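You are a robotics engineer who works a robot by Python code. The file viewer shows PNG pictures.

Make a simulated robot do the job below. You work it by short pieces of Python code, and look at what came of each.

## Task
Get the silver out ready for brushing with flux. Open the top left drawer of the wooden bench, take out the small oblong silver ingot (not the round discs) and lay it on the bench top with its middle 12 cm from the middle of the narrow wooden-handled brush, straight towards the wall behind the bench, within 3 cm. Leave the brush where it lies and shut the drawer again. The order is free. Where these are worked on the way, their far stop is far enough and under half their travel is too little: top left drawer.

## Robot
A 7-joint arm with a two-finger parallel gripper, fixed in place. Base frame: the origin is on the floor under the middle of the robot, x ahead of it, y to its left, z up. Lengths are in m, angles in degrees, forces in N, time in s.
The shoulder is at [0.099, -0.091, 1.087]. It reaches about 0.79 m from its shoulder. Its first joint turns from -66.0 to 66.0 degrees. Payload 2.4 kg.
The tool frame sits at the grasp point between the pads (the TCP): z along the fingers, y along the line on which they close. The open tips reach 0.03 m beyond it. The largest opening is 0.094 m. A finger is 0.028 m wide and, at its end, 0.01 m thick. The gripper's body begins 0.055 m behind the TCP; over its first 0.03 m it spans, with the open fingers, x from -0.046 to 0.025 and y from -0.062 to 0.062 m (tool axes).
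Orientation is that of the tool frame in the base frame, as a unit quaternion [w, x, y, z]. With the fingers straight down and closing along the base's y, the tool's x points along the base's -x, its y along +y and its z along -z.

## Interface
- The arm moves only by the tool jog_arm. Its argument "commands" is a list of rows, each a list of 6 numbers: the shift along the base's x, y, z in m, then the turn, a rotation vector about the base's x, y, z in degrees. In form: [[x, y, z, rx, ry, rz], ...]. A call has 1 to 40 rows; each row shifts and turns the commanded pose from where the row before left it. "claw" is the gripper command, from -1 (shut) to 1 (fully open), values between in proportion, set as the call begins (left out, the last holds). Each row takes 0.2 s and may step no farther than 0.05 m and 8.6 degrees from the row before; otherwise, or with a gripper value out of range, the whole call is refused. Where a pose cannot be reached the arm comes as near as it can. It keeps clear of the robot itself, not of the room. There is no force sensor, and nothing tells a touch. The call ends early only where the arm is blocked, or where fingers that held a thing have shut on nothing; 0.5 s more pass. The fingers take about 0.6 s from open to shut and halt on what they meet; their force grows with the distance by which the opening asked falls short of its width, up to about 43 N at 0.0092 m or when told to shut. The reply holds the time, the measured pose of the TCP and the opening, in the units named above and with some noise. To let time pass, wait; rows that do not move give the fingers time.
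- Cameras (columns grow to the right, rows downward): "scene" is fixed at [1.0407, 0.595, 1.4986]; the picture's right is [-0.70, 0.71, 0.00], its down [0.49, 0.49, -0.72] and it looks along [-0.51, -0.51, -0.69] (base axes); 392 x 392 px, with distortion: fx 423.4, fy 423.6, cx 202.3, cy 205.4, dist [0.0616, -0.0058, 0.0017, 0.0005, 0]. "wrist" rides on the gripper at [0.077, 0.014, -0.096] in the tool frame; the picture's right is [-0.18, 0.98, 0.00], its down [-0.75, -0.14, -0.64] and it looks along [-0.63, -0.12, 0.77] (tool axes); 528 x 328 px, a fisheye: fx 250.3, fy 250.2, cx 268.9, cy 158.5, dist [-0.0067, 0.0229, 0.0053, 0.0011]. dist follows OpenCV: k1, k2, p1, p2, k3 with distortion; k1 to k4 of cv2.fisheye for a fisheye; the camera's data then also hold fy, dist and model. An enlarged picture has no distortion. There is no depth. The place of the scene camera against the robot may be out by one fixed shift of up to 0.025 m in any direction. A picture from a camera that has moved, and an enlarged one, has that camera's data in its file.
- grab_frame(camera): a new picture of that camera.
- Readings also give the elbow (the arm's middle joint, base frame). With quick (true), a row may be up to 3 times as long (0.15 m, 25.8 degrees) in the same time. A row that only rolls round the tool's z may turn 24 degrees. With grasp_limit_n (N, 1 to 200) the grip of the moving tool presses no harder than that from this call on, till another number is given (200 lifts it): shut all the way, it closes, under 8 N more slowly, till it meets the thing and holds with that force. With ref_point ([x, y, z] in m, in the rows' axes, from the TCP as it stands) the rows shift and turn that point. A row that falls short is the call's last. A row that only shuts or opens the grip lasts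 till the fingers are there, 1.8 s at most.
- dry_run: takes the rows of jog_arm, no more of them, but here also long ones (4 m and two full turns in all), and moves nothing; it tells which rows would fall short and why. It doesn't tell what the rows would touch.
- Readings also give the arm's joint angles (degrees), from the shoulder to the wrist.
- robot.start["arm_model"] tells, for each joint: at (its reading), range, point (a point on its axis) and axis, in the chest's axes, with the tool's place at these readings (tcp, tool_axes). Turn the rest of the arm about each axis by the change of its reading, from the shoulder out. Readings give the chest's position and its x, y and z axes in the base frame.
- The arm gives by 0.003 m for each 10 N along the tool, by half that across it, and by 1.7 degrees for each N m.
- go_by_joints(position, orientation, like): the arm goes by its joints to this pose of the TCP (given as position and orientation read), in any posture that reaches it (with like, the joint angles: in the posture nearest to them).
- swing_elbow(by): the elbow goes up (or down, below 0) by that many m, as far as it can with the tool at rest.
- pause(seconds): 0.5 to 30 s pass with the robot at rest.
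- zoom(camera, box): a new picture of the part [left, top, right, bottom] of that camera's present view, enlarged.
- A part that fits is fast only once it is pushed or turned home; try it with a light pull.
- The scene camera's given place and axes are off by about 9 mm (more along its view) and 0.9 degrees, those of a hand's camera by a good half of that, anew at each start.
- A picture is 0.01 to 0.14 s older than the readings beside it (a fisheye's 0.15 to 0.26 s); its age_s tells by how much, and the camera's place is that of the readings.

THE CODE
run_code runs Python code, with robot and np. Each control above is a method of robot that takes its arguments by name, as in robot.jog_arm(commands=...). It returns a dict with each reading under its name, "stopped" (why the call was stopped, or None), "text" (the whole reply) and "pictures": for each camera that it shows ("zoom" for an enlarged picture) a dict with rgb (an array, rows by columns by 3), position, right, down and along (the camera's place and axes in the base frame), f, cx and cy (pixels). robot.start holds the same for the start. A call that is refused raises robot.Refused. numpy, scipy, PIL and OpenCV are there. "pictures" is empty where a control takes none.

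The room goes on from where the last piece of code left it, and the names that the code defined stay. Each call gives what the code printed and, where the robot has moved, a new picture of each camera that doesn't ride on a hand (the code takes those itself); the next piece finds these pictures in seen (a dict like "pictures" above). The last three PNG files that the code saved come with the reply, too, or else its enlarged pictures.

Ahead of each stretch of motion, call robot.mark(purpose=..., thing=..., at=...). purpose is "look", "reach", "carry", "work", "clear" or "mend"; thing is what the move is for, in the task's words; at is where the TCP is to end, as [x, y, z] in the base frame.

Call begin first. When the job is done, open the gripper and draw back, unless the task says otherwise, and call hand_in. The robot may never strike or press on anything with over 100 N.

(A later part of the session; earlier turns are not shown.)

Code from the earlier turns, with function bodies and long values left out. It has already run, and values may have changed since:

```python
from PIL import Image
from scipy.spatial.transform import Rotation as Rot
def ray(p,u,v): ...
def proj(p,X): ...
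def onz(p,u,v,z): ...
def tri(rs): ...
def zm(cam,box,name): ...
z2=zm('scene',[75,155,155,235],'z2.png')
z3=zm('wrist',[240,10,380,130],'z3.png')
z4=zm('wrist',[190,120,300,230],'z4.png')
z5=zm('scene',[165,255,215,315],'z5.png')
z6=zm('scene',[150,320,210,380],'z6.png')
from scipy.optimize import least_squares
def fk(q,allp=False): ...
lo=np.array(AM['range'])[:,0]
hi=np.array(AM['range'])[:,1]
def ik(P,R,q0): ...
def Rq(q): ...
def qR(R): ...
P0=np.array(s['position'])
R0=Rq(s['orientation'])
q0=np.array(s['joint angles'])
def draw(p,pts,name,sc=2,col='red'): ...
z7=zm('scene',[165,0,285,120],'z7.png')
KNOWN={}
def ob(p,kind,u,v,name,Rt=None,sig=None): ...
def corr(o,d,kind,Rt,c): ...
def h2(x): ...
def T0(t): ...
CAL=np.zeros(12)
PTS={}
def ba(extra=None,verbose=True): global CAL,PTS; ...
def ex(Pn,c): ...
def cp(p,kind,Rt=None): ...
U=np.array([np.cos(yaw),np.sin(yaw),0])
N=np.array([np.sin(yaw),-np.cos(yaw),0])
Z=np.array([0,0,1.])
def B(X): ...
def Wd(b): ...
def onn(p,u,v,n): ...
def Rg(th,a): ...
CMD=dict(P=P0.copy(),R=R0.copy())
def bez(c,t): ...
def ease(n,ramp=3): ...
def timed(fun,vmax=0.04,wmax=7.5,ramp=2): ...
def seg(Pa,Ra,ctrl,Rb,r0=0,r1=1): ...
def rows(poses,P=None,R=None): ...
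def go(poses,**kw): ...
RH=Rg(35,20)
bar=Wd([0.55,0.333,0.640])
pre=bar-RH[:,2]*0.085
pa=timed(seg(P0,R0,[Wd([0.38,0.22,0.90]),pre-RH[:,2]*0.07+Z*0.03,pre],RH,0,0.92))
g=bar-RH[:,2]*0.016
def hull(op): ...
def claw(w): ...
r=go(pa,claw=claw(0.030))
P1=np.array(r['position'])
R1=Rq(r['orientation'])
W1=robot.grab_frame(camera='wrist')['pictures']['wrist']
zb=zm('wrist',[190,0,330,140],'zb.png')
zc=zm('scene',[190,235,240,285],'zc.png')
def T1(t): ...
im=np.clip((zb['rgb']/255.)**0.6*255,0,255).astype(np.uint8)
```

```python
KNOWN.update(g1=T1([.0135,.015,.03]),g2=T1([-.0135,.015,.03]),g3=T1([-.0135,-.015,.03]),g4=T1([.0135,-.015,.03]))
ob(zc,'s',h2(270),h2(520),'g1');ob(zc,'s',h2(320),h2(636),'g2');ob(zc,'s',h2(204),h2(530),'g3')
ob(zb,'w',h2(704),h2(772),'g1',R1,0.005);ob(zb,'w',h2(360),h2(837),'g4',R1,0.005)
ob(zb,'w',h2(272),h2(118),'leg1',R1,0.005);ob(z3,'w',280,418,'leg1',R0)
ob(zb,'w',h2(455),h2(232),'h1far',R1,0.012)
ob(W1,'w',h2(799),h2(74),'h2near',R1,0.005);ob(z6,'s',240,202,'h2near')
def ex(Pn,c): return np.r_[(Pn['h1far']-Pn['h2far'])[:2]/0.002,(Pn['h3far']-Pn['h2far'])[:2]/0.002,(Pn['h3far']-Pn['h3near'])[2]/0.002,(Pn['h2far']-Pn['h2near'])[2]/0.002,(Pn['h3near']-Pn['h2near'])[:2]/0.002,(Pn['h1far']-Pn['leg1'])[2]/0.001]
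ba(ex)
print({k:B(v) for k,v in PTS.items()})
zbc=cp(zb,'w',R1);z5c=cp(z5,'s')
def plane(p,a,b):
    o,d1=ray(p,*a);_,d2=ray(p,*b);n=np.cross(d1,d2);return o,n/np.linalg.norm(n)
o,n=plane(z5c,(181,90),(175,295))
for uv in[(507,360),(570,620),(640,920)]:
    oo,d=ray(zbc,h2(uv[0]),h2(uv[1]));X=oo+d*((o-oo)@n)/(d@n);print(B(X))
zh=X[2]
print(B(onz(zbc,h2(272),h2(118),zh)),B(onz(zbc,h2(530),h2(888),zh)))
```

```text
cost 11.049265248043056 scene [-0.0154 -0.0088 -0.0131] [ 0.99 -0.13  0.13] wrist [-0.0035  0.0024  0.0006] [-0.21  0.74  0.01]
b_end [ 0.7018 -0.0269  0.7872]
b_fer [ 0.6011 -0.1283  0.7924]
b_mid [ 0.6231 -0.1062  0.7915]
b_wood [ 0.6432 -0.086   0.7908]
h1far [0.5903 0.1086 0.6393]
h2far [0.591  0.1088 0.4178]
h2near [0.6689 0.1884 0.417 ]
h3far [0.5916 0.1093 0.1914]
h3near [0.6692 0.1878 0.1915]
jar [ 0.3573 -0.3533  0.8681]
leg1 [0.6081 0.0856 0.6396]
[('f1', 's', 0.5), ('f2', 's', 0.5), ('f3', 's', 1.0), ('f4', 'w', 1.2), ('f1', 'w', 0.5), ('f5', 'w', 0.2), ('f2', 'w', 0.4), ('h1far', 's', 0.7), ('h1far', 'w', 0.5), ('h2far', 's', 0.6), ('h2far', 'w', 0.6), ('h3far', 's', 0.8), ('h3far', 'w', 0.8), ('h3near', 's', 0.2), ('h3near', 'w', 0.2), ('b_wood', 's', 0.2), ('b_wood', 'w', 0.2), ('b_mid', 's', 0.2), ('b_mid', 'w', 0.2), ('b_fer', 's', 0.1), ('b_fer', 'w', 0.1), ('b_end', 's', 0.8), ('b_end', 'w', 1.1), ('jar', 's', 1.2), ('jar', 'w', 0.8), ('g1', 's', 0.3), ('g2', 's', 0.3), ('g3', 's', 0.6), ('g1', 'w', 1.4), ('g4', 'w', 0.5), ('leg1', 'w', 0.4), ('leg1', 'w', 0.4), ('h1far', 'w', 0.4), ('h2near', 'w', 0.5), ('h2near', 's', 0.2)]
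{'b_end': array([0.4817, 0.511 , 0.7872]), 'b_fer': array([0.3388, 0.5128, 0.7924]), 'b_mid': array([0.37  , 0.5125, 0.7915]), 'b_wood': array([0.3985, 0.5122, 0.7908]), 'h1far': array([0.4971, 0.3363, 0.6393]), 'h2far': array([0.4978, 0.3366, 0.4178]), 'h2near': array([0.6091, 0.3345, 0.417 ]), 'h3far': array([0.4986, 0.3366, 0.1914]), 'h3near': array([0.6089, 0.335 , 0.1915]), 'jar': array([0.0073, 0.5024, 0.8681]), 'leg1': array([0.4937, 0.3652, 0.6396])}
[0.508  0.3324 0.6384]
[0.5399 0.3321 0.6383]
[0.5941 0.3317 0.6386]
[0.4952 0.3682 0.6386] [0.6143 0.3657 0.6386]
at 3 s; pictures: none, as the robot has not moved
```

```python
bar=Wd([0.552,0.332,0.638]);g=bar-RH[:,2]*0.0145
robot.mark(purpose='reach',thing='top left drawer',at=[float(x) for x in g])
r=go(timed(seg(CMD['P'],CMD['R'],[g-RH[:,2]*0.035,g],RH),vmax=0.022))
r=robot.jog_arm(commands=[[0]*6],claw=-1,grasp_limit_n=25);print(r['text'],B(r['position']))
if 0.004<r['gripper_width']<0.012:
    e=g-N*0.19
    robot.mark(purpose='work',thing='top left drawer',at=[float(x) for x in e])
    r=go(timed(seg(CMD['P'],CMD['R'],[e],RH),vmax=0.02,ramp=3))
za=zm('scene',[160,180,372,392],'za.png')
```

```text
t: 4.7
position: [0.616, 0.1541, 0.6458]
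orientation: [0.315, -0.404, 0.779, -0.361]
gripper_width: 0.0299
joint angles: [11.0, -47.3, 114.4, 36.6, -100.5, 46.3, 69.1]
elbow: [0.3379, 0.127, 0.9775]
joints allow a turn about the tool's z of: [110.0, -250.0]
chest position: [0.0009, 0.001, 1.1199]
chest axes: [[1.0, 0.0, 0.0], [0.0, 1.0, 0.0], [0.0, 0.0, 1.0]]
stopped None bench [0.5474 0.3218 0.6458] err [ 0.0003  0.001  -0.    ] rot err [ 0.22  0.04 -0.06]
t: 6.0
position: [0.6153, 0.1538, 0.6465]
orientation: [0.314, -0.408, 0.777, -0.362]
gripper_width: 0.0098
joint angles: [11.0, -47.2, 114.3, 36.8, -100.6, 46.3, 68.6]
elbow: [0.3379, 0.127, 0.9775]
joints allow a turn about the tool's z of: [110.0, -250.0]
chest position: [0.0008, 0.001, 1.1199]
chest axes: [[1.0, 0.0, 0.0001], [0.0, 1.0, 0.0], [-0.0001, 0.0, 1.0]] [0.5467 0.3216 0.6465]
t: 9.0
position: [0.4854, 0.2839, 0.646]
orientation: [0.313, -0.409, 0.775, -0.365]
gripper_width: 0.0098
joint angles: [-1.7, -58.4, 111.7, 44.3, -82.7, 57.3, 74.3]
elbow: [0.2623, 0.2295, 0.9901]
joints allow a turn about the tool's z of: [110.0, -260.0]
chest position: [0.0009, 0.0008, 1.1199]
chest axes: [[1.0, 0.0, 0.0], [0.0, 1.0, 0.0001], [0.0, -0.0001, 1.0]]
stopped None bench [0.5452 0.1377 0.646 ] err [-0.0018  0.0069  0.0002] rot err [-0.57  0.1   0.34]
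za.png (392, 392, 3) {'position': array([1.0407, 0.595 , 1.4986]), 'right': array([-0.7047,  0.7096,  0.    ]), 'down': array([ 0.4921,  0.4887, -0.7205]), 'along': array([-0.5112, -0.5077, -0.6935]), 'f': 789.5, 'cx': 78.7, 'cy': 48.1, 'age_s': 0.043}
at 9 s; pictures: scene, za.png
```

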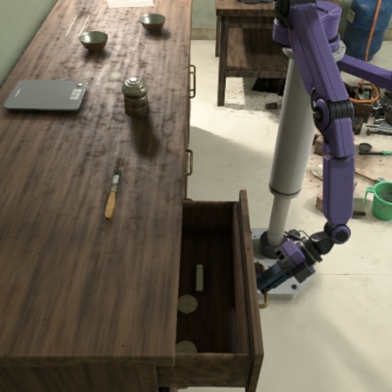

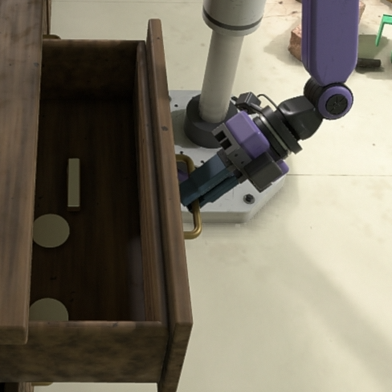

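```python
w=robot.grab_frame(camera='wrist');print(w.keys(),w['text']);W2=w['pictures']['wrist']
Cam=np.stack([W1['right'],W1['down'],W1['along']],1);Rct=R1.T@Cam;pct=R1.T@(W1['position']-P1)
def toolpose(p):
    R=np.stack([p['right'],p['down'],p['along']],1)@Rct.T;R=Rot.from_matrix(R).as_matrix();return p['position']-R@pct,R
print(B(toolpose(W2)[0]))
Image.fromarray(W2['rgb']).resize((1056,656),Image.LANCZOS).save('a.png')
def bright(p,name,g=0.6,sc=2):
    im=np.clip((p['rgb']/255.)**g*255,0,255).astype(np.uint8);Image.fromarray(im).resize((im.shape[1]*sc,im.shape[0]*sc),Image.LANCZOS).save(name)
zd=zm('scene',[170,250,235,315],'zd.png');bright(zd,'zd.png')
ze=zm('scene',[240,250,305,315],'ze.png');bright(ze,'ze.png')
```

```text
dict_keys(['stopped', 'text', 'taken', 'pictures']) taken
[0.5471 0.1378 0.6456]
zd.png (392, 392, 3) {'position': array([1.0407, 0.595 , 1.4986]), 'right': array([-0.7047,  0.7096,  0.    ]), 'down': array([ 0.4921,  0.4887, -0.7205]), 'along': array([-0.5112, -0.5077, -0.6935]), 'f': 2558.1, 'cx': 194.6, 'cy': -267.7, 'age_s': 0.043}
ze.png (392, 392, 3) {'position': array([1.0407, 0.595 , 1.4986]), 'right': array([-0.7047,  0.7096,  0.    ]), 'down': array([ 0.4921,  0.4887, -0.7205]), 'along': array([-0.5112, -0.5077, -0.6935]), 'f': 2564.7, 'cx': -227.3, 'cy': -268.1, 'age_s': 0.043}
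at 9 s; pictures: a.png, zd.png, ze.png
```

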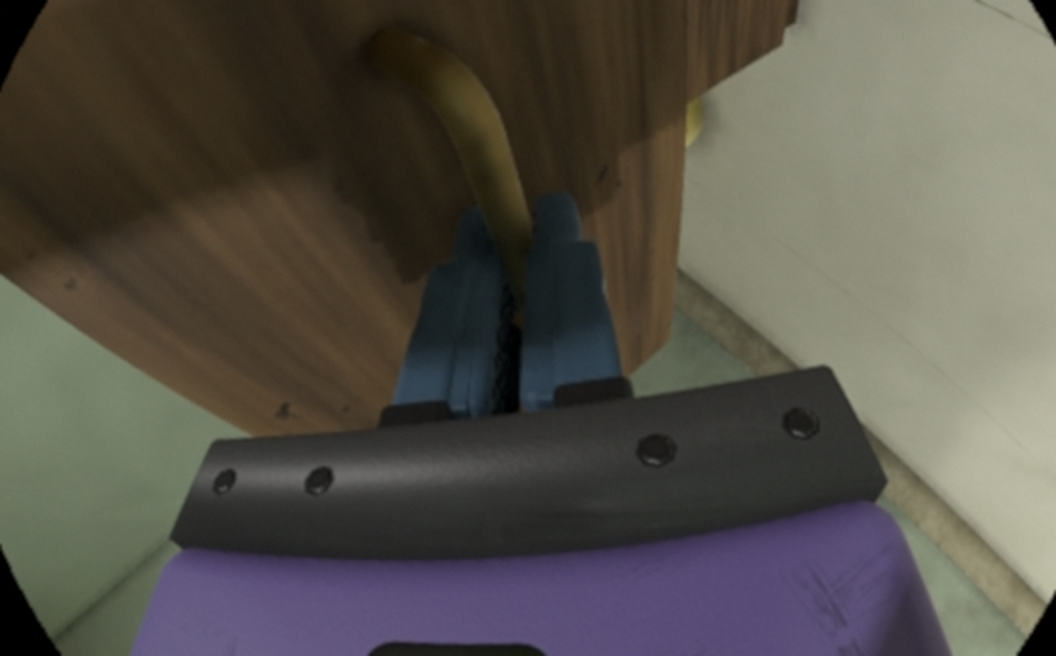

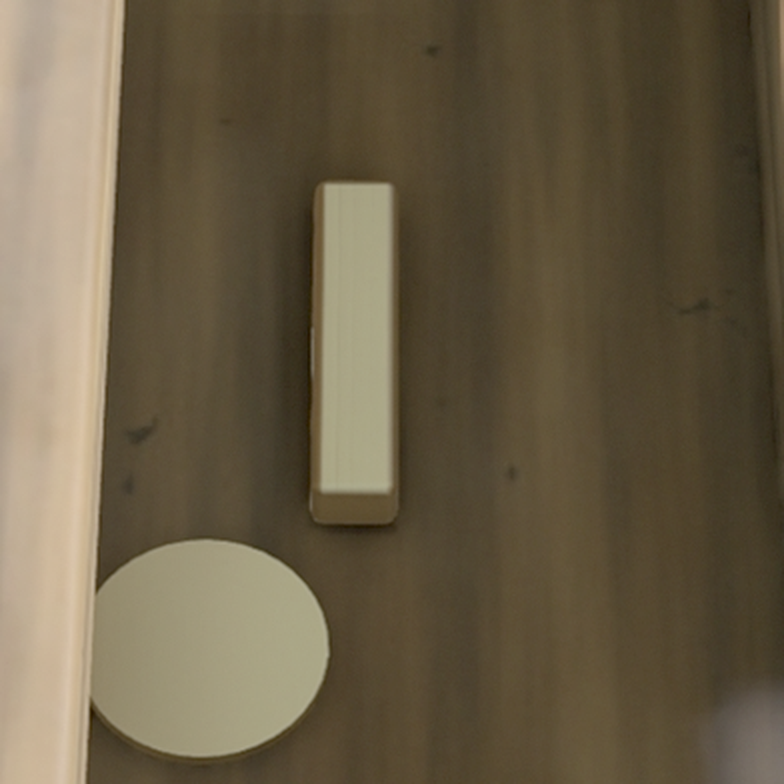

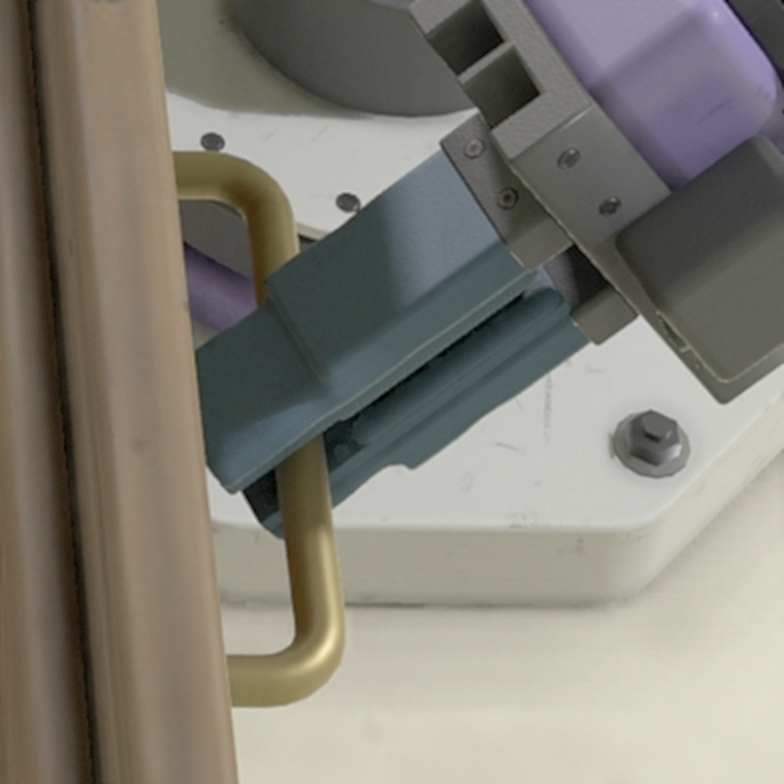

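```python
e=CMD['P']-N*0.006
robot.mark(purpose='work',thing='top left drawer',at=[float(x) for x in e])
r=go([(CMD['P']-N*0.003,RH),(e,RH)])
zd2=zm('scene',[170,250,235,315],'zd.png');bright(zd2,'zd.png')
ze2=zm('scene',[240,250,305,315],'ze.png');bright(ze2,'ze.png')
```

```text
t: 9.6
position: [0.4805, 0.289, 0.6458]
orientation: [0.313, -0.409, 0.775, -0.365]
gripper_width: 0.0098
joint angles: [-2.5, -58.4, 111.7, 44.2, -81.9, 57.7, 74.3]
elbow: [0.2593, 0.236, 0.9866]
joints allow a turn about the tool's z of: [110.0, -260.0]
chest position: [0.0009, 0.0009, 1.1199]
chest axes: [[1.0, 0.0, 0.0], [0.0, 1.0, 0.0001], [0.0, -0.0001, 1.0]]
stopped None bench [0.5453 0.1307 0.6458] err [-0.0018  0.0058 -0.    ] rot err [-0.57  0.1   0.34]
zd.png (392, 392, 3) {'position': array([1.0407, 0.595 , 1.4986]), 'right': array([-0.7047,  0.7096,  0.    ]), 'down': array([ 0.4921,  0.4887, -0.7205]), 'along': array([-0.5112, -0.5077, -0.6935]), 'f': 2558.1, 'cx': 194.6, 'cy': -267.7, 'age_s': 0.093}
ze.png (392, 392, 3) {'position': array([1.0407, 0.595 , 1.4986]), 'right': array([-0.7047,  0.7096,  0.    ]), 'down': array([ 0.4921,  0.4887, -0.7205]), 'along': array([-0.5112, -0.5077, -0.6935]), 'f': 2564.7, 'cx': -227.3, 'cy': -268.1, 'age_s': 0.093}
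at 10 s; pictures: scene, zd.png, ze.png
```

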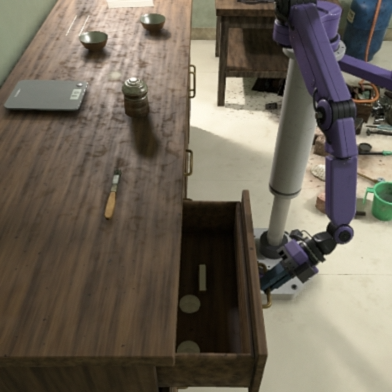

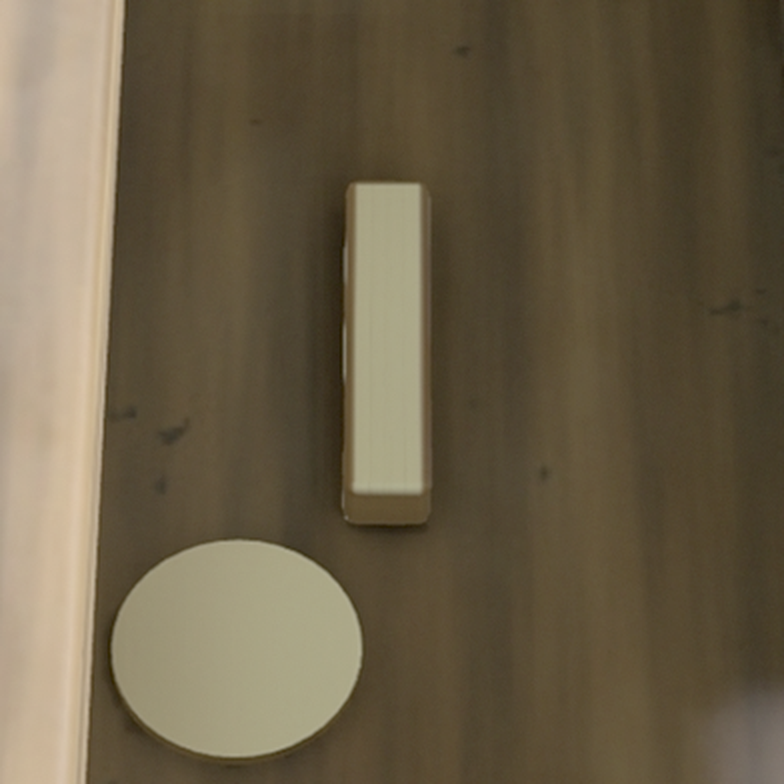

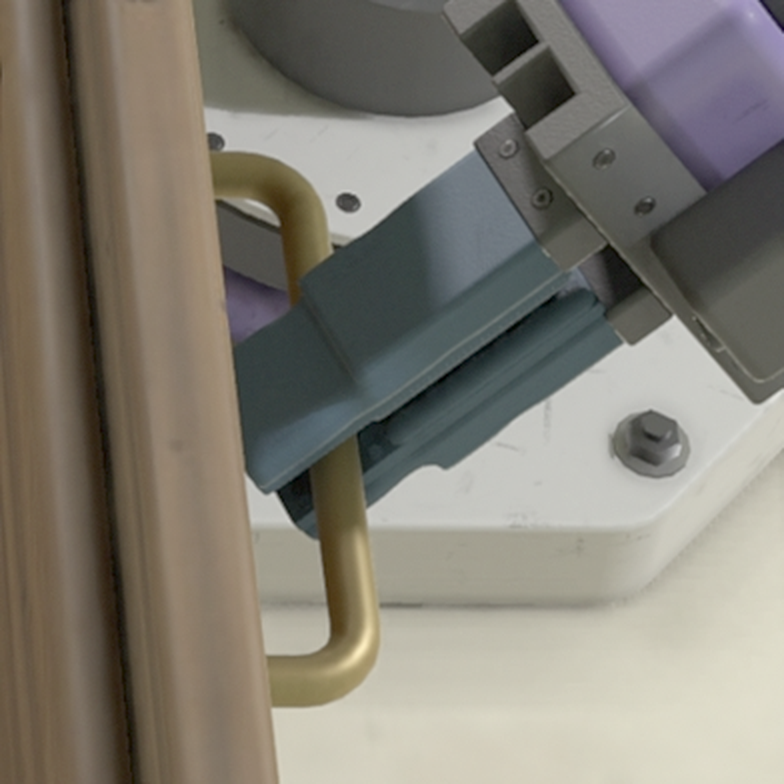

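```python
zf=zm('scene',[175,180,265,270],'zf.png');bright(zf,'zf.png',0.5)
zg=zm('scene',[180,302,270,392],'zg.png');bright(zg,'zg.png',0.5)
```

```text
zf.png (392, 392, 3) {'position': array([1.0407, 0.595 , 1.4986]), 'right': array([-0.7047,  0.7096,  0.    ]), 'down': array([ 0.4921,  0.4887, -0.7205]), 'along': array([-0.5112, -0.5077, -0.6935]), 'f': 1845.9, 'cx': 118.9, 'cy': 110.8, 'age_s': 0.093}
zg.png (392, 392, 3) {'position': array([1.0407, 0.595 , 1.4986]), 'right': array([-0.7047,  0.7096,  0.    ]), 'down': array([ 0.4921,  0.4887, -0.7205]), 'along': array([-0.5112, -0.5077, -0.6935]), 'f': 1854.5, 'cx': 97.1, 'cy': -417.0, 'age_s': 0.093}
at 10 s; pictures: zf.png, zg.png
```

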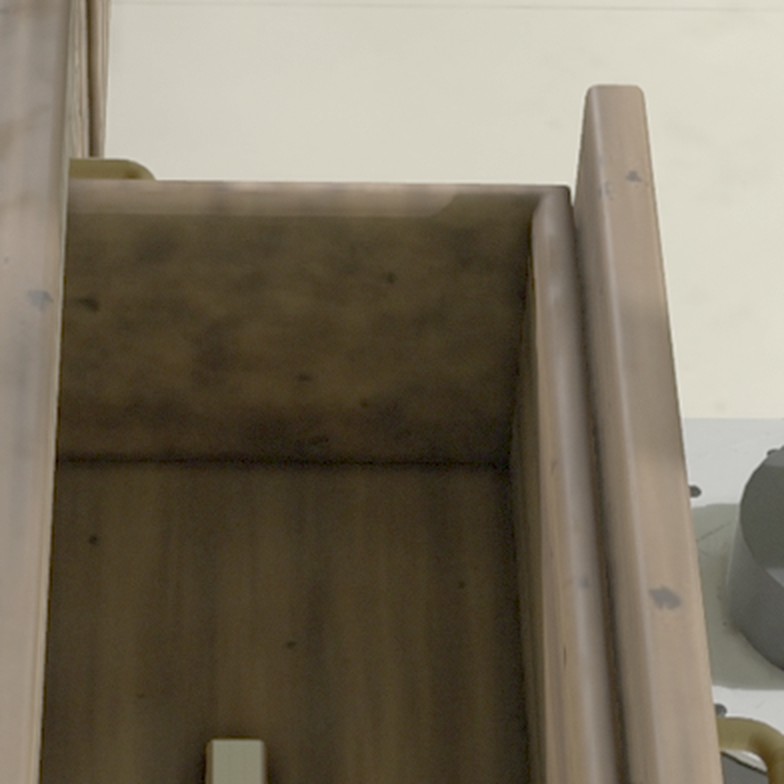

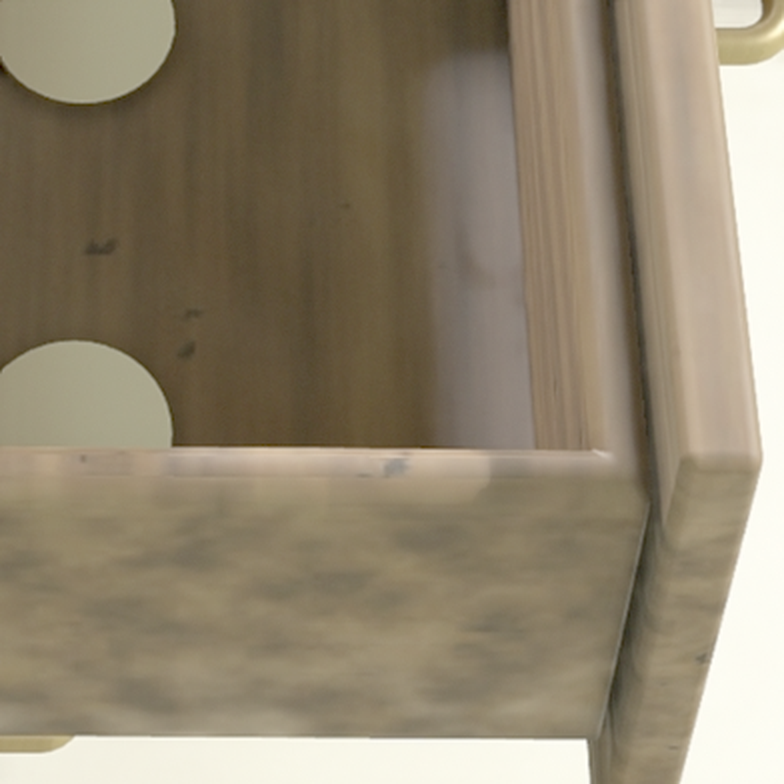

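```python
zfc=cp(zf,'s');zgc=cp(zg,'s');zdc=cp(zd2,'s')
def onu(p,u,v,uu):
    o,d=ray(p,u,v); return o+d*(uu-o@U)/(d@U)
for z in(.68,.69,.70,.71,.72,.73,.74,.75):
    a=B(onz(zfc,h2(535),h2(205),z));b=B(onz(zgc,h2(600),h2(450),z));c=B(onz(zfc,h2(644),h2(86),z));d=B(onz(zgc,h2(762),h2(465),z))
    print(z,a,b,(a[0]+b[0])/2,'front',c,d,(c[0]+d[0])/2)
for uu in(.35,.36,.37):
    print(uu,B(onu(zfc,h2(510),h2(464),uu)),B(onu(zgc,h2(595),h2(738),2*.554-uu+.012)))
for z in(.55,.56,.57,.58):
    print(z,[B(onz(zdc,h2(a),h2(b),z)) for a,b in((348,183),(429,183),(345,492),(431,492))],B(onz(zdc,h2(237),h2(648),z-.01)),B(onz(zdc,h2(362),h2(648),z-.01)))
```

```text
0.68 [0.3187 0.2057 0.68  ] [0.7443 0.2022 0.68  ] 0.531506688286032 front [0.2632 0.1677 0.68  ] [0.7474 0.1654 0.68  ] 0.5052908829175552
0.69 [0.3289 0.2069 0.69  ] [0.7492 0.2034 0.69  ] 0.5390869901238491 front [0.2741 0.1694 0.69  ] [0.7523 0.1671 0.69  ] 0.5131966288280896
0.7 [0.3392 0.2081 0.7   ] [0.7542 0.2047 0.7   ] 0.5466672919616663 front [0.285 0.171 0.7  ] [0.7572 0.1688 0.7   ] 0.5211023747386241
0.71 [0.3494 0.2092 0.71  ] [0.7591 0.2059 0.71  ] 0.5542475937994833 front [0.2959 0.1727 0.71  ] [0.7621 0.1704 0.71  ] 0.5290081206491585
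0.72 [0.3596 0.2104 0.72  ] [0.764  0.2071 0.72  ] 0.5618278956373005 front [0.3068 0.1743 0.72  ] [0.767  0.1721 0.72  ] 0.536913866559693
0.73 [0.3698 0.2116 0.73  ] [0.769  0.2083 0.73  ] 0.5694081974751177 front [0.3177 0.176  0.73  ] [0.7719 0.1738 0.73  ] 0.5448196124702274
0.74 [0.3801 0.2128 0.74  ] [0.7739 0.2095 0.74  ] 0.5769884993129348 front [0.3286 0.1776 0.74  ] [0.7768 0.1755 0.74  ] 0.5527253583807619
0.75 [0.3903 0.2139 0.75  ] [0.7789 0.2108 0.75  ] 0.584568801150752 front [0.3395 0.1793 0.75  ] [0.7817 0.1772 0.75  ] 0.5606311042912964
0.35 [0.35   0.2095 0.5936] [0.77   0.1967 0.5829]
0.36 [0.36   0.2107 0.6049] [0.76   0.194  0.5586]
0.37 [0.37   0.2118 0.6161] [0.75   0.1912 0.5344]
0.55 [array([0.4292, 0.3056, 0.55  ]), array([0.4289, 0.2871, 0.55  ]), array([0.5123, 0.3051, 0.55  ]), array([0.512 , 0.2865, 0.55  ])] [0.5452 0.3276 0.54  ] [0.5448 0.301  0.54  ]
0.56 [array([0.4368, 0.3055, 0.56  ]), array([0.4365, 0.2873, 0.56  ]), array([0.519 , 0.3051, 0.56  ]), array([0.5188, 0.2867, 0.56  ])] [0.5515 0.3273 0.55  ] [0.5511 0.301  0.55  ]
0.57 [array([0.4444, 0.3055, 0.57  ]), array([0.4441, 0.2874, 0.57  ]), array([0.5258, 0.305 , 0.57  ]), array([0.5255, 0.2868, 0.57  ])] [0.5578 0.327  0.56  ] [0.5574 0.301  0.56  ]
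0.58 [array([0.452 , 0.3054, 0.58  ]), array([0.4517, 0.2876, 0.58  ]), array([0.5325, 0.305 , 0.58  ]), array([0.5322, 0.287 , 0.58  ])] [0.5641 0.3268 0.57  ] [0.5637 0.301  0.57  ]
at 10 s; pictures: none, as the robot has not moved
```

```python
print(robot.dry_run(commands=rows([(g-N*d,RH) for d in np.arange(.22,.53,.02)]))['text'])
robot.mark(purpose='work',thing='top left drawer',at=[float(x) for x in g-N*0.38])
for i in range(9):
    poses=[(CMD['P']-N*0.012*k,RH) for k in(1,2)]
    r=robot.jog_arm(commands=rows(poses),grasp_limit_n=20);CMD['P']=poses[-1][0]
    err=B(np.array(r['position'])-CMD['P'])
    print(r['t'],'open',round(float((g-np.array(r['position']))@N),4),'err',err,r['gripper_width'],r['stopped'],r['joint angles'])
    if r['stopped'] or err[1]>0.0115 or not 0.006<r['gripper_width']<0.0115: break
W3=robot.grab_frame(camera='wrist')['pictures']['wrist'];print(B(toolpose(W3)[0]-CMD['P']))
bright(W3,'a.png',0.8)
```

```text
would fall short: row 13, 14, 15, 16 (row 13: joint 1, 3 at its end (1 is at the shoulder); short by 0.018 m and 0.0 degrees; no clear posture reaches the last pose from here; it does with the tool turned by [7.0, 13.0, 3.0] degrees about the base axes)
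10.4 open 0.2139 err [-0.0022  0.0061 -0.0004] 0.0098 None [-5.5, -58.2, 112.0, 43.5, -79.1, 58.9, 73.9]
11.1 open 0.2375 err [-0.0032  0.0065  0.0024] 0.0098 None [-7.7, -58.8, 112.8, 41.2, -75.7, 60.5, 72.4]
11.8 open 0.262 err [-0.0023  0.006   0.0004] 0.0098 None [-11.4, -57.8, 113.3, 39.6, -73.0, 61.9, 71.7]
12.5 open 0.2866 err [-0.0017  0.0054  0.0006] 0.0098 None [-15.3, -56.2, 114.1, 37.6, -70.4, 63.5, 70.7]
13.2 open 0.3102 err [-0.003   0.0058  0.002 ] 0.0098 None [-21.7, -51.6, 114.1, 37.9, -69.0, 64.3, 71.1]
14.0 open 0.3349 err [-0.0032  0.0051 -0.0003] 0.0098 None [-28.4, -46.5, 114.1, 37.7, -67.5, 65.1, 71.3]
15.1 open 0.3417 err [-0.002   0.0223  0.0025] 0.0098 stopped in row 2: the arm was blocked; the commanded pose is now the measured one [-32.2, -42.8, 114.4, 37.1, -67.1, 66.2, 70.5]
[-0.0018  0.0218  0.003 ]
at 15 s; pictures: scene, a.png
```

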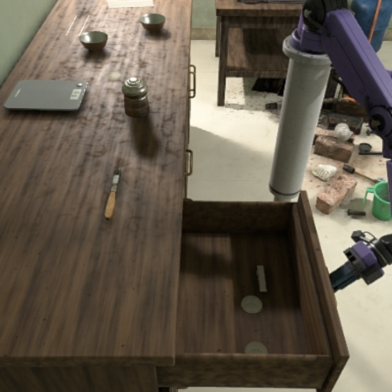

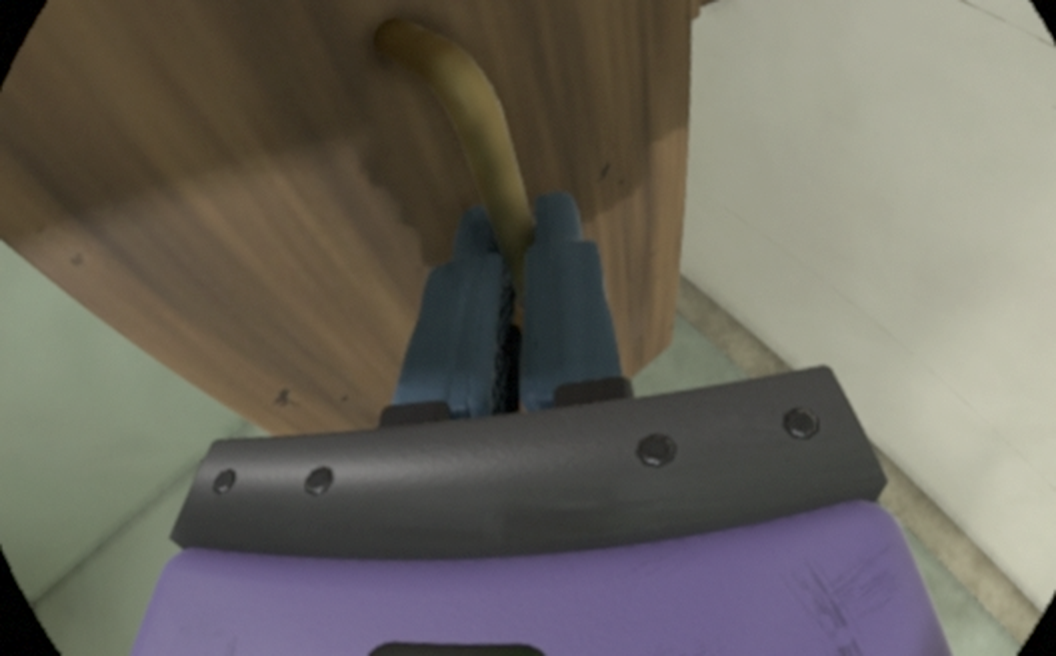

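```python
print(r['text'])
CMD['P']=(np.array(r['position'])+toolpose(W3)[0])/2;CMD['R']=Rq(r['orientation'])
PH_open=CMD['P'].copy()
zi=zm('scene',[230,252,295,317],'zi.png');bright(zi,'zi.png')
zj=zm('scene',[235,180,325,270],'zj.png');bright(zj,'zj.png',0.5)
z7c=cp(z7,'s')
cc=pct+CAL[6:9]
box=[cc+Rct@np.array([a,b,c]) for a in(-.014,.014) for b in(-.014,.014) for c in(0,-.026)]
draw(z7c,[T0(b) for b in box]+[T0(cc)],'b.png');print(np.array(box))
```

```text
t: 15.1
position: [0.3741, 0.3969, 0.6483]
orientation: [0.308, -0.405, 0.774, -0.378]
gripper_width: 0.0098
joint angles: [-32.2, -42.8, 114.4, 37.1, -67.1, 66.2, 70.5]
elbow: [0.181, 0.3162, 0.9789]
joints allow a turn about the tool's z of: [100.0, -250.0]
chest position: [0.0008, 0.001, 1.1199]
chest axes: [[1.0, 0.0001, 0.0001], [-0.0001, 1.0, 0.0001], [-0.0001, -0.0001, 1.0]]
stopped in row 2: the arm was blocked; the commanded pose is now the measured one
zi.png (392, 392, 3) {'position': array([1.0407, 0.595 , 1.4986]), 'right': array([-0.7047,  0.7096,  0.    ]), 'down': array([ 0.4921,  0.4887, -0.7205]), 'along': array([-0.5112, -0.5077, -0.6935]), 'f': 2564.7, 'cx': -166.9, 'cy': -280.3, 'age_s': 0.085}
zj.png (392, 392, 3) {'position': array([1.0407, 0.595 , 1.4986]), 'right': array([-0.7047,  0.7096,  0.    ]), 'down': array([ 0.4921,  0.4887, -0.7205]), 'along': array([-0.5112, -0.5077, -0.6935]), 'f': 1849.4, 'cx': -141.8, 'cy': 110.7, 'age_s': 0.085}
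[[ 0.0856  0.0055 -0.0868]
 [ 0.102   0.0086 -0.1067]
 [ 0.0645  0.0015 -0.1048]
 [ 0.0809  0.0045 -0.1247]
 [ 0.0804  0.033  -0.0868]
 [ 0.0968  0.0361 -0.1068]
 [ 0.0593  0.029  -0.1048]
 [ 0.0757  0.0321 -0.1247]]
at 15 s; pictures: zi.png, zj.png, b.png
```

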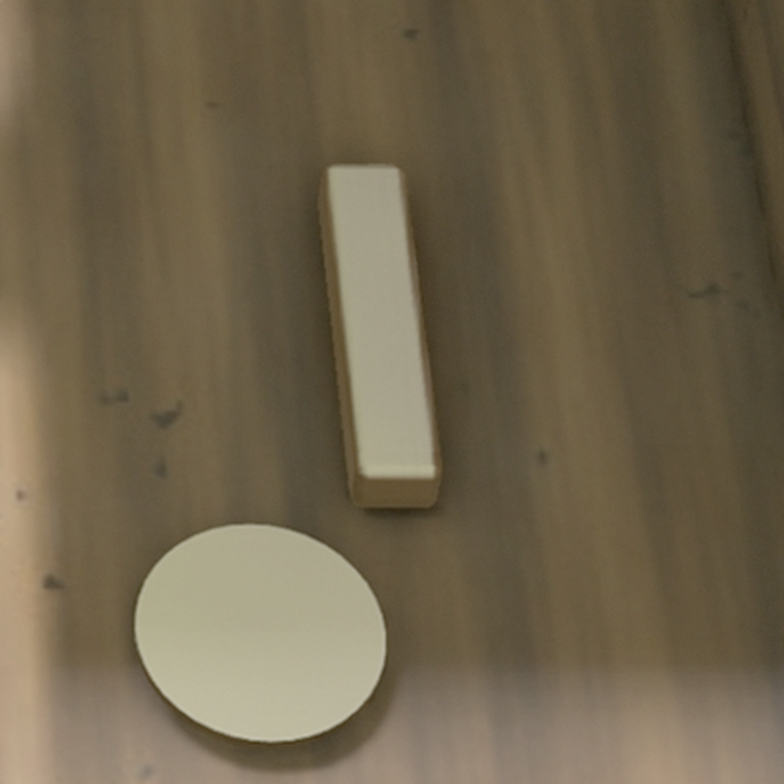

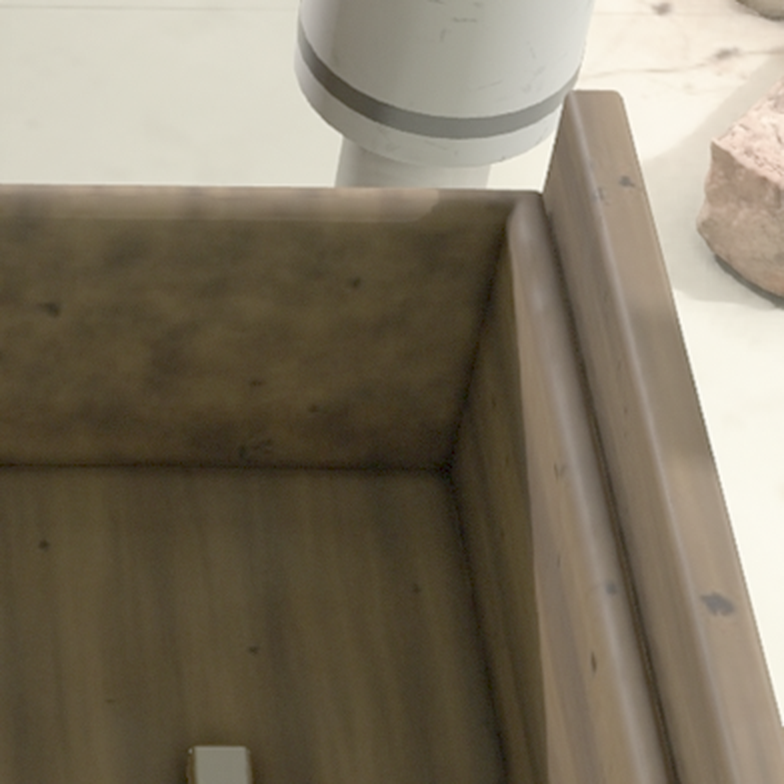

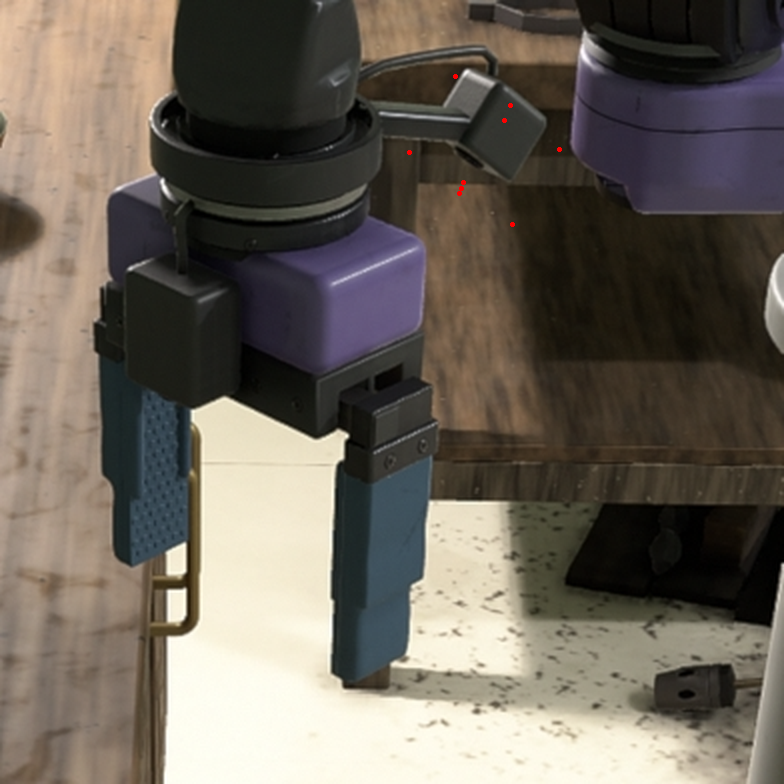

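```python
zic=cp(zi,'s');zjc=cp(zj,'s')
a=onz(zfc,h2(633),h2(177),.742);b=onz(zjc,h2(626),h2(182),.742);a2=onz(zfc,h2(665),h2(598),.742);b2=onz(zjc,h2(717),h2(603),.742)
print(B(b-a),B(b2-a2));D=(b-a+b2-a2)/2
def tr2(p1,uv1,p2,uv2):
    o,d=ray(p1,h2(uv1[0]),h2(uv1[1]));X,e=tri([(o+D,d),ray(p2,h2(uv2[0]),h2(uv2[1]))]);return B(X),round(e[0],4)
for A_,B_ in[((463,50),(410,34)),((544,473),(542,457)),((175,434),(168,418)),((160,486),(160,468)),((388,183),(364,165)),((387,492),(398,476)),((237,648),(261,632))]: print(tr2(zdc,A_,zic,B_))
for A_,B_ in[((93,540),(43,545)),((291,645),(253,650)),((390,278),(355,283)),((510,464),(450,469))]: print(tr2(zfc,A_,zjc,B_))
def Rt(t,az):
    t=np.radians(t);az=np.radians(az);h=np.array([np.cos(az),np.sin(az),0])
    z=np.sin(t)*h-np.cos(t)*Z;x=-np.cos(t)*h-np.sin(t)*Z
    return np.stack([x,np.cross(z,x),z],1)
z2c=cp(z2,'s');z4c=cp(z4,'w',R0)
print('brush',B(onz(z2c,159,314,.785)),B(onz(z2c,210,72,.787)),B(onz(z4c,451,328,.785)),B(onz(z4c,86,159,.787)))
for t in(18,20,22,25):
    RI=Rt(t,44.5);gi=Wd([.505,.147,.628])
    for az in(-13,10):
        RP=Rt(t,az);tp=Wd([.397,.632,.813])
        print(t,az,robot.dry_run(commands=rows([(CMD['P']-RH[:,2]*.05,RH),(Wd([.52,-.05,.8]),RH),(gi+Z*.18,RI),(gi,RI),(gi+Z*.25,RI),(tp+Z*.05,RP),(tp,RP)]))['text'])
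```

```text
[-0.0006 -0.1491  0.    ] [-0.0009 -0.1489  0.    ]
(array([0.4228, 0.1313, 0.5912]), 0.0002)
(array([0.5349, 0.1148, 0.5924]), 0.0001)
(array([0.5261, 0.1915, 0.5919]), 0.0001)
(array([0.5395, 0.1941, 0.5931]), 0.0001)
(array([0.4727, 0.1478, 0.6084]), 0.0001)
(array([0.5489, 0.1473, 0.6055]), 0.0001)
(array([0.5815, 0.177 , 0.5987]), 0.0)
(array([0.3825, 0.1939, 0.5923]), 0.0001)
(array([0.4233, 0.1313, 0.5917]), 0.0)
(array([0.3482, 0.1025, 0.6773]), 0.0001)
(array([0.3469, 0.0603, 0.5909]), 0.0001)
brush [0.4822 0.5127 0.785 ] [0.3107 0.5143 0.787 ] [0.4849 0.5106 0.785 ] [0.3158 0.5144 0.787 ]
18 -13 would fall short: row 6, 7 (row 6: joint 5 at its end (1 is at the shoulder); short by 0.196 m and 22.0 degrees; no clear posture reaches the last pose from here; it does with the tool turned by [7.0, -13.0, 3.0] degrees about the base axes)
18 10 would fall short: row 6, 7 (row 6: joint 5 at its end (1 is at the shoulder); short by 0.094 m and 6.0 degrees; no clear posture reaches the last pose from here; it does with the tool turned by [-14.0, -2.0, -5.0] degrees about the base axes)
20 -13 would fall short: row 6, 7 (row 6: joint 5 at its end (1 is at the shoulder); short by 0.161 m and 18.0 degrees; another posture of the arm reaches the last pose)
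20 10 would fall short: row 6, 7 (row 6: joint 5 at its end (1 is at the shoulder); short by 0.055 m and 3.0 degrees; no clear posture reaches the last pose from here; it does with the tool turned by [-14.0, -2.0, -5.0] degrees about the base axes)
22 -13 would fall short: row 6, 7 (row 6: joint 5 at its end (1 is at the shoulder); short by 0.13 m and 16.0 degrees; another posture of the arm reaches the last pose)
22 10 would fall short: row 6, 7 (row 6: joint 5 at its end (1 is at the shoulder); short by 0.02 m and 1.0 degrees; another posture of the arm reaches the last pose)
25 -13 would fall short: row 6, 7 (row 6: joint 5 at its end (1 is at the shoulder); short by 0.093 m and 11.0 degrees; another posture of the arm reaches the last pose)
25 10 every row is in reach
at 15 s; pictures: scene
```

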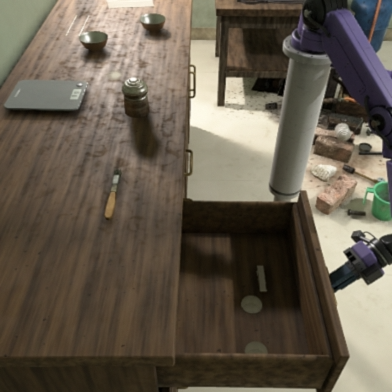

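```python
d=robot.dry_run(commands=[[0,0,0.01,0,0,0]]);print({k:v for k,v in d.items() if k!='pictures'})
def jac(q):
    P,R=fk(q);J=np.zeros((6,7))
    for i in range(7):
        dq=np.array(q,float);dq[i]+=1e-3;p_,r_=fk(dq);J[:,i]=np.r_[p_-P,Rot.from_matrix(r_@R.T).as_rotvec()*0.3]/np.radians(1e-3)
    return J,P,R
def dls(P,R,q,lam=0.02,it=40):
    q=np.array(q,float)
    for k in range(it):
        J,p_,r_=jac(q);e=np.r_[P-p_,Rot.from_matrix(R@r_.T).as_rotvec()*0.3]
        if np.linalg.norm(e)<1e-4:break
        q=np.clip(q+np.degrees(J.T@np.linalg.solve(J@J.T+lam**2*np.eye(6),e)),lo,hi)
    return q,np.linalg.norm(e)
q=q0
for p_,r_ in pa: q,e=dls(p_,r_,q)
print(q.round(1))
q,e=dls(g,RH,q);print(q.round(1))
for dd in np.arange(.02,.345,.02): q,e=dls(g-N*dd,RH,q)
print(q.round(1))
qn=np.array(r['joint angles'])
RI=Rt(24,44.5);gi=Wd([.505,.1475,.627]);RP=Rt(24,-5);tp=Wd([.397,.632,.813])
for seed in([-25,0,60,100,-20,-15,0],[0,-30,60,100,-20,-15,0],[55,-98,60,70,0,15,0]):
    q=np.array(seed,float);print()
    for p_,r_ in[(gi+Z*h,RI) for h in(.2,.15,.1,.05,0)]:
        q,e=dls(p_,r_,q);print(q.round(0),round(e,4))
for az in(-13,-5,5):
  for h in(.05,0): print(az,dls(tp+Z*h,Rt(24,az),[10,0,80,40,0,30,0]))
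```

```text
{'stopped': None, 'text': 'every row is in reach', 'every row is in reach': ''}
[ 21.5 -67.1 101.7  57.8 -98.7  51.7  79.2]
[ 11.3 -47.7 114.8  35.8 -99.9  46.4  68.5]
[-25.1 -50.9 116.6  31.3 -65.5  66.6  68.4]

[-23.  -4.  54. 118. -26. -16.   9.] 0.0001
[-24.  -2.  64. 113. -21. -21.   3.] 0.0
[-24.  -1.  74. 106. -19. -24.   0.] 0.0
[-24.  -1.  83.  97. -18. -25.  -1.] 0.0
[-24.  -1.  93.  87. -19. -24.  -0.] 0.0

[ -1. -34.  55. 114. -17. -13.   8.] 0.0
[ -2. -33.  64. 109. -13. -18.   4.] 0.0
[ -3. -32.  74. 103. -12. -21.   2.] 0.0
[ -3. -31.  84.  94. -11. -22.   1.] 0.0
[ -5. -29.  94.  84. -12. -21.   1.] 0.0

[  59. -101.   67.   78.    4.   11.   -6.] 0.0001
[ 57. -99.  74.  74.   6.   8.  -8.] 0.0001
[ 55. -97.  83.  68.   9.   5. -10.] 0.0001
[ 52. -94.  92.  60.  10.   4. -12.] 0.0001
[ 47. -89. 102.  50.  11.   4. -13.] 0.0
-13 (array([12.3351,  1.3441, 76.3935, 45.3327,  0.4758, 34.2651, -1.003 ]), np.float64(2.4260645104276833e-05))
-13 (array([12.3734,  1.2961, 84.9829, 38.2443,  0.488 , 32.7588, -1.0114]), np.float64(8.175561258405169e-05))
-5 (array([ 15.5727,  -1.5035,  76.6852,  44.6946,   6.396 ,  35.0413,
       -13.5291]), np.float64(4.619858064785595e-05))
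-5 (array([ 15.5592,  -1.4867,  85.3772,  37.3709,   6.6248,  33.6848,
       -13.8086]), np.float64(2.0823638989728572e-05))
5 (array([ 19.0508,  -4.3947,  77.9815,  41.8635,  12.7976,  38.0935,
       -28.1957]), np.float64(2.3531828698835982e-05))
5 (array([ 18.7879,  -4.0665,  86.9608,  33.8775,  13.1262,  37.1328,
       -28.6518]), np.float64(8.02747627774875e-05))
at 15 s; pictures: scene
```

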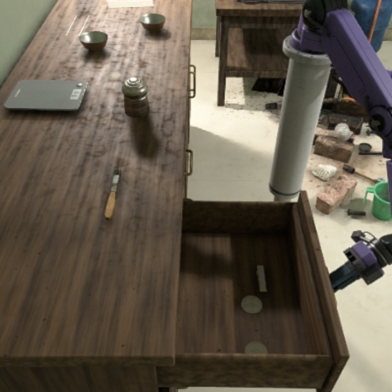

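```python
def sm(x): x=np.clip(x,0,1);return x*x*(3-2*x)
def jpath(ctrl,Ra,Rb,qa,qb,r0=0,r1=1,n=60):
    # position on a Bezier curve; orientation from evenly blended wrist joints
    from scipy.spatial.transform import Slerp
    ts=np.linspace(0,1,n);Rs=[];x=np.array(qa[1:4],float)
    for t in ts:
        k=np.clip((t-r0)/(r1-r0),0,1);k=0.5*k+0.5*sm(k);q=(1-k)*np.array(qa)+k*np.array(qb);P=bez(ctrl,t)
        def f(y): qq=q.copy();qq[1:4]=y;return (fk(qq)[0]-P)*1000
        x=least_squares(f,x).x;q[1:4]=x;Rs.append(fk(q)[1])
    ea=Rot.from_matrix(Ra@Rs[0].T).as_rotvec();eb=Rot.from_matrix(Rb@Rs[-1].T).as_rotvec()
    sl=Slerp(ts,Rot.from_matrix([Rot.from_rotvec(ea*(1-t)+eb*t).as_matrix()@R for t,R in zip(ts,Rs)]))
    return lambda t:(bez(ctrl,t),sl(min(max(t,0),1)).as_matrix())
def boxpts(x,y,z,st=0.008):
    g_=[np.linspace(a,b,max(2,int(abs(b-a)/st)+1)) for a,b in(x,y,z)];return np.stack(np.meshgrid(*g_),-1).reshape(-1,3)
def body(op):
    h=op/2
    return np.vstack([boxpts((-.014,.014),(sg*h,sg*(h+.01)),(.005,.03),.004) for sg in(-1,1)]+[boxpts((-.014,.014),(sg*h,sg*(h+.016)),(-.06,.005)) for sg in(-1,1)]+[boxpts((-.025,.025),(-.058,.058),(-.12,-.055)),boxpts((-.046,0),(-.02,.02),(-.11,-.06)),boxpts((-.04,.04),(-.04,.04),(-.23,-.12)),boxpts((.04,.102),(0,.033),(-.135,-.096))])
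OB={'front':((.328,.778),(.026,.047),(.53,.743)),'ifront':((.335,.772),(.047,.061),(.58,.711)),'side':((.334,.349),(.047,.4),(.58,.711)),'bench':((-1,.8),(.346,.95),(.745,.78)),'bar':((.49,.618),(-.013,-.003),(.633,.644)),'brush':((.31,.485),(.5,.526),(.78,.80))}
def clear(poses,op,ob_=None,extra=None):
    pts=body(op) if extra is None else np.vstack([body(op),extra]);out={}
    for k,bx in (ob_ or OB).items():
        l=np.array([b[0] for b in bx]);h=np.array([b[1] for b in bx])
        ds=[np.linalg.norm(np.maximum(0,np.maximum(l-H,H-h)),axis=1).min() for H in (B(p_+pts@r_.T) for p_,r_ in poses)]
        out[k]=(round(float(min(ds)),3),int(np.argmin(ds)))
    return out
def emu(poses,q,show=True):
    for p_,r_ in poses:
        q,e=dls(p_,r_,q)
        if show: print(B(p_),q.round(0),round(e,4))
    return q
hv=gi+Z*0.085
qb,_=dls(hv,RI,[-12,-18,74,104,-15,-22,0])
Pa=CMD['P'];ctrl=[Pa,Pa-RH[:,2]*0.085,Wd([.52,-.06,.82]),Wd([.515,.06,.90]),hv+Z*0.13+U*.008+N*0.015,hv]
f1=jpath(ctrl,CMD['R'],RI,qn,qb,0.08,0.85)
p1=timed(f1,vmax=0.036,wmax=8,ramp=3)
qe=emu(p1,qn)
print(clear([f1(t) for t in np.linspace(0.06,1,80)],0.042))
print(clear([f1(t) for t in np.linspace(0,.06,10)],0.028))
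print(clear([(gi,RI)],0.042))
print(robot.dry_run(commands=rows(p1+[(gi+Z*.04,RI),(gi,RI)]))['text'])
```

```text
[ 0.5418 -0.0285  0.6546] [-32. -45. 113.  40. -67.  66.  70.] 0.0
[ 0.5359 -0.0405  0.6697] [-30. -48. 109.  45. -66.  67.  69.] 0.0
[ 0.5301 -0.0491  0.6933] [-27. -53. 100.  55. -63.  63.  65.] 0.0
[ 0.5259 -0.0502  0.7199] [-23. -56.  91.  64. -58.  58.  59.] 0.0
[ 0.5231 -0.0451  0.7443] [-19. -57.  83.  72. -53.  51.  53.] 0.0
[ 0.5211 -0.0357  0.7663] [-16. -57.  76.  79. -47.  45.  47.] 0.0
[ 0.5196 -0.0228  0.7862] [-12. -57.  70.  85. -42.  38.  41.] 0.0
[ 0.5183 -0.0064  0.8038] [ -9. -56.  64.  90. -36.  31.  34.] 0.0
[0.5172 0.0136 0.8188] [ -5. -54.  59.  96. -30.  22.  28.] 0.0
[0.516  0.0379 0.8299] [ -2. -53.  56. 101. -23.  13.  20.] 0.0
[0.5146 0.0677 0.8345] [ -1. -47.  54. 108. -11.   2.   6.] 0.0001
[0.5128 0.1015 0.8263] [  4. -48.  56. 110. -15.  -8.   9.] 0.0001
[0.5108 0.1281 0.8035] [  7. -47.  60. 109.  -9. -16.   3.] 0.0
[0.5087 0.1435 0.772 ] [  8. -46.  66. 106.  -8. -18.   1.] 0.0
[0.5068 0.1485 0.7422] [  7. -45.  72. 101.  -9. -18.   2.] 0.0
[0.5056 0.1484 0.722 ] [  7. -44.  76.  99.  -9. -18.   2.] 0.0
[0.505  0.1475 0.712 ] [  6. -44.  77.  97.  -9. -18.   2.] 0.0
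{'front': (0.019, 0), 'ifront': (0.04, 0), 'side': (0.053, 79), 'bench': (0.139, 76), 'bar': (0.008, 0), 'brush': (0.293, 76)}
{'front': (0.006, 0), 'ifront': (0.027, 0), 'side': (0.135, 0), 'bench': (0.34, 0), 'bar': (0.002, 7), 'brush': (0.501, 0)}
{'front': (0.042, 0), 'ifront': (0.028, 0), 'side': (0.008, 0), 'bench': (0.14, 0), 'bar': (0.098, 0), 'brush': (0.296, 0)}
every row is in reach
at 15 s; pictures: scene
```

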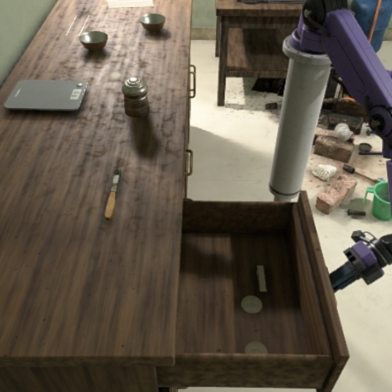

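```python
robot.mark(purpose='clear',thing='top left drawer',at=[float(x) for x in p1[1][0]])
r=robot.jog_arm(commands=[[0]*6],claw=claw(0.029));print(r['gripper_width'],B(np.array(r['position'])-CMD['P']),np.degrees(Rot.from_matrix(Rq(r['orientation'])@CMD['R'].T).as_rotvec()))
assert r['gripper_width']>0.024
robot.mark(purpose='reach',thing='small oblong silver ingot',at=[float(x) for x in gi])
r=go(p1)
P4=np.array(r['position']);R4=Rq(r['orientation'])
W4=robot.grab_frame(camera='wrist')['pictures']['wrist']
ing=[Wd([u,n,.606]) for u in(.471,.549) for n in(.1385,.1565)]
w4=cp(W4,'w',R4);w4['rgb']=np.clip((W4['rgb']/255.)**.7*255,0,255).astype(np.uint8)
draw(w4,ing,'a.png')
za=zm('scene',[190,150,340,330],'za.png')
```

```text
0.0289 [-0.0013  0.0009 -0.0019] [-0.0676  0.0796 -0.3455]
t: 19.6
position: [0.4617, 0.247, 0.7122]
orientation: [0.192, -0.367, 0.906, 0.079]
gripper_width: 0.0289
joint angles: [3.3, -39.6, 77.2, 98.6, -9.5, -19.8, 1.9]
elbow: [0.3682, 0.1623, 1.1616]
joints allow a turn about the tool's z of: [170.0, -170.0]
chest position: [0.0009, 0.001, 1.1199]
chest axes: [[1.0, 0.0, 0.0], [0.0, 1.0, 0.0], [0.0, 0.0, 1.0]]
stopped None bench [0.5024 0.1474 0.7122] err [-0.0026 -0.0001  0.0002] rot err [ 0.08  0.1  -0.37]
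za.png (392, 392, 3) {'position': array([1.0407, 0.595 , 1.4986]), 'right': array([-0.7047,  0.7096,  0.    ]), 'down': array([ 0.4921,  0.4887, -0.7205]), 'along': array([-0.5112, -0.5077, -0.6935]), 'f': 926.8, 'cx': 59.7, 'cy': 121.0, 'age_s': 0.058}
at 20 s; pictures: scene, a.png, za.png
```

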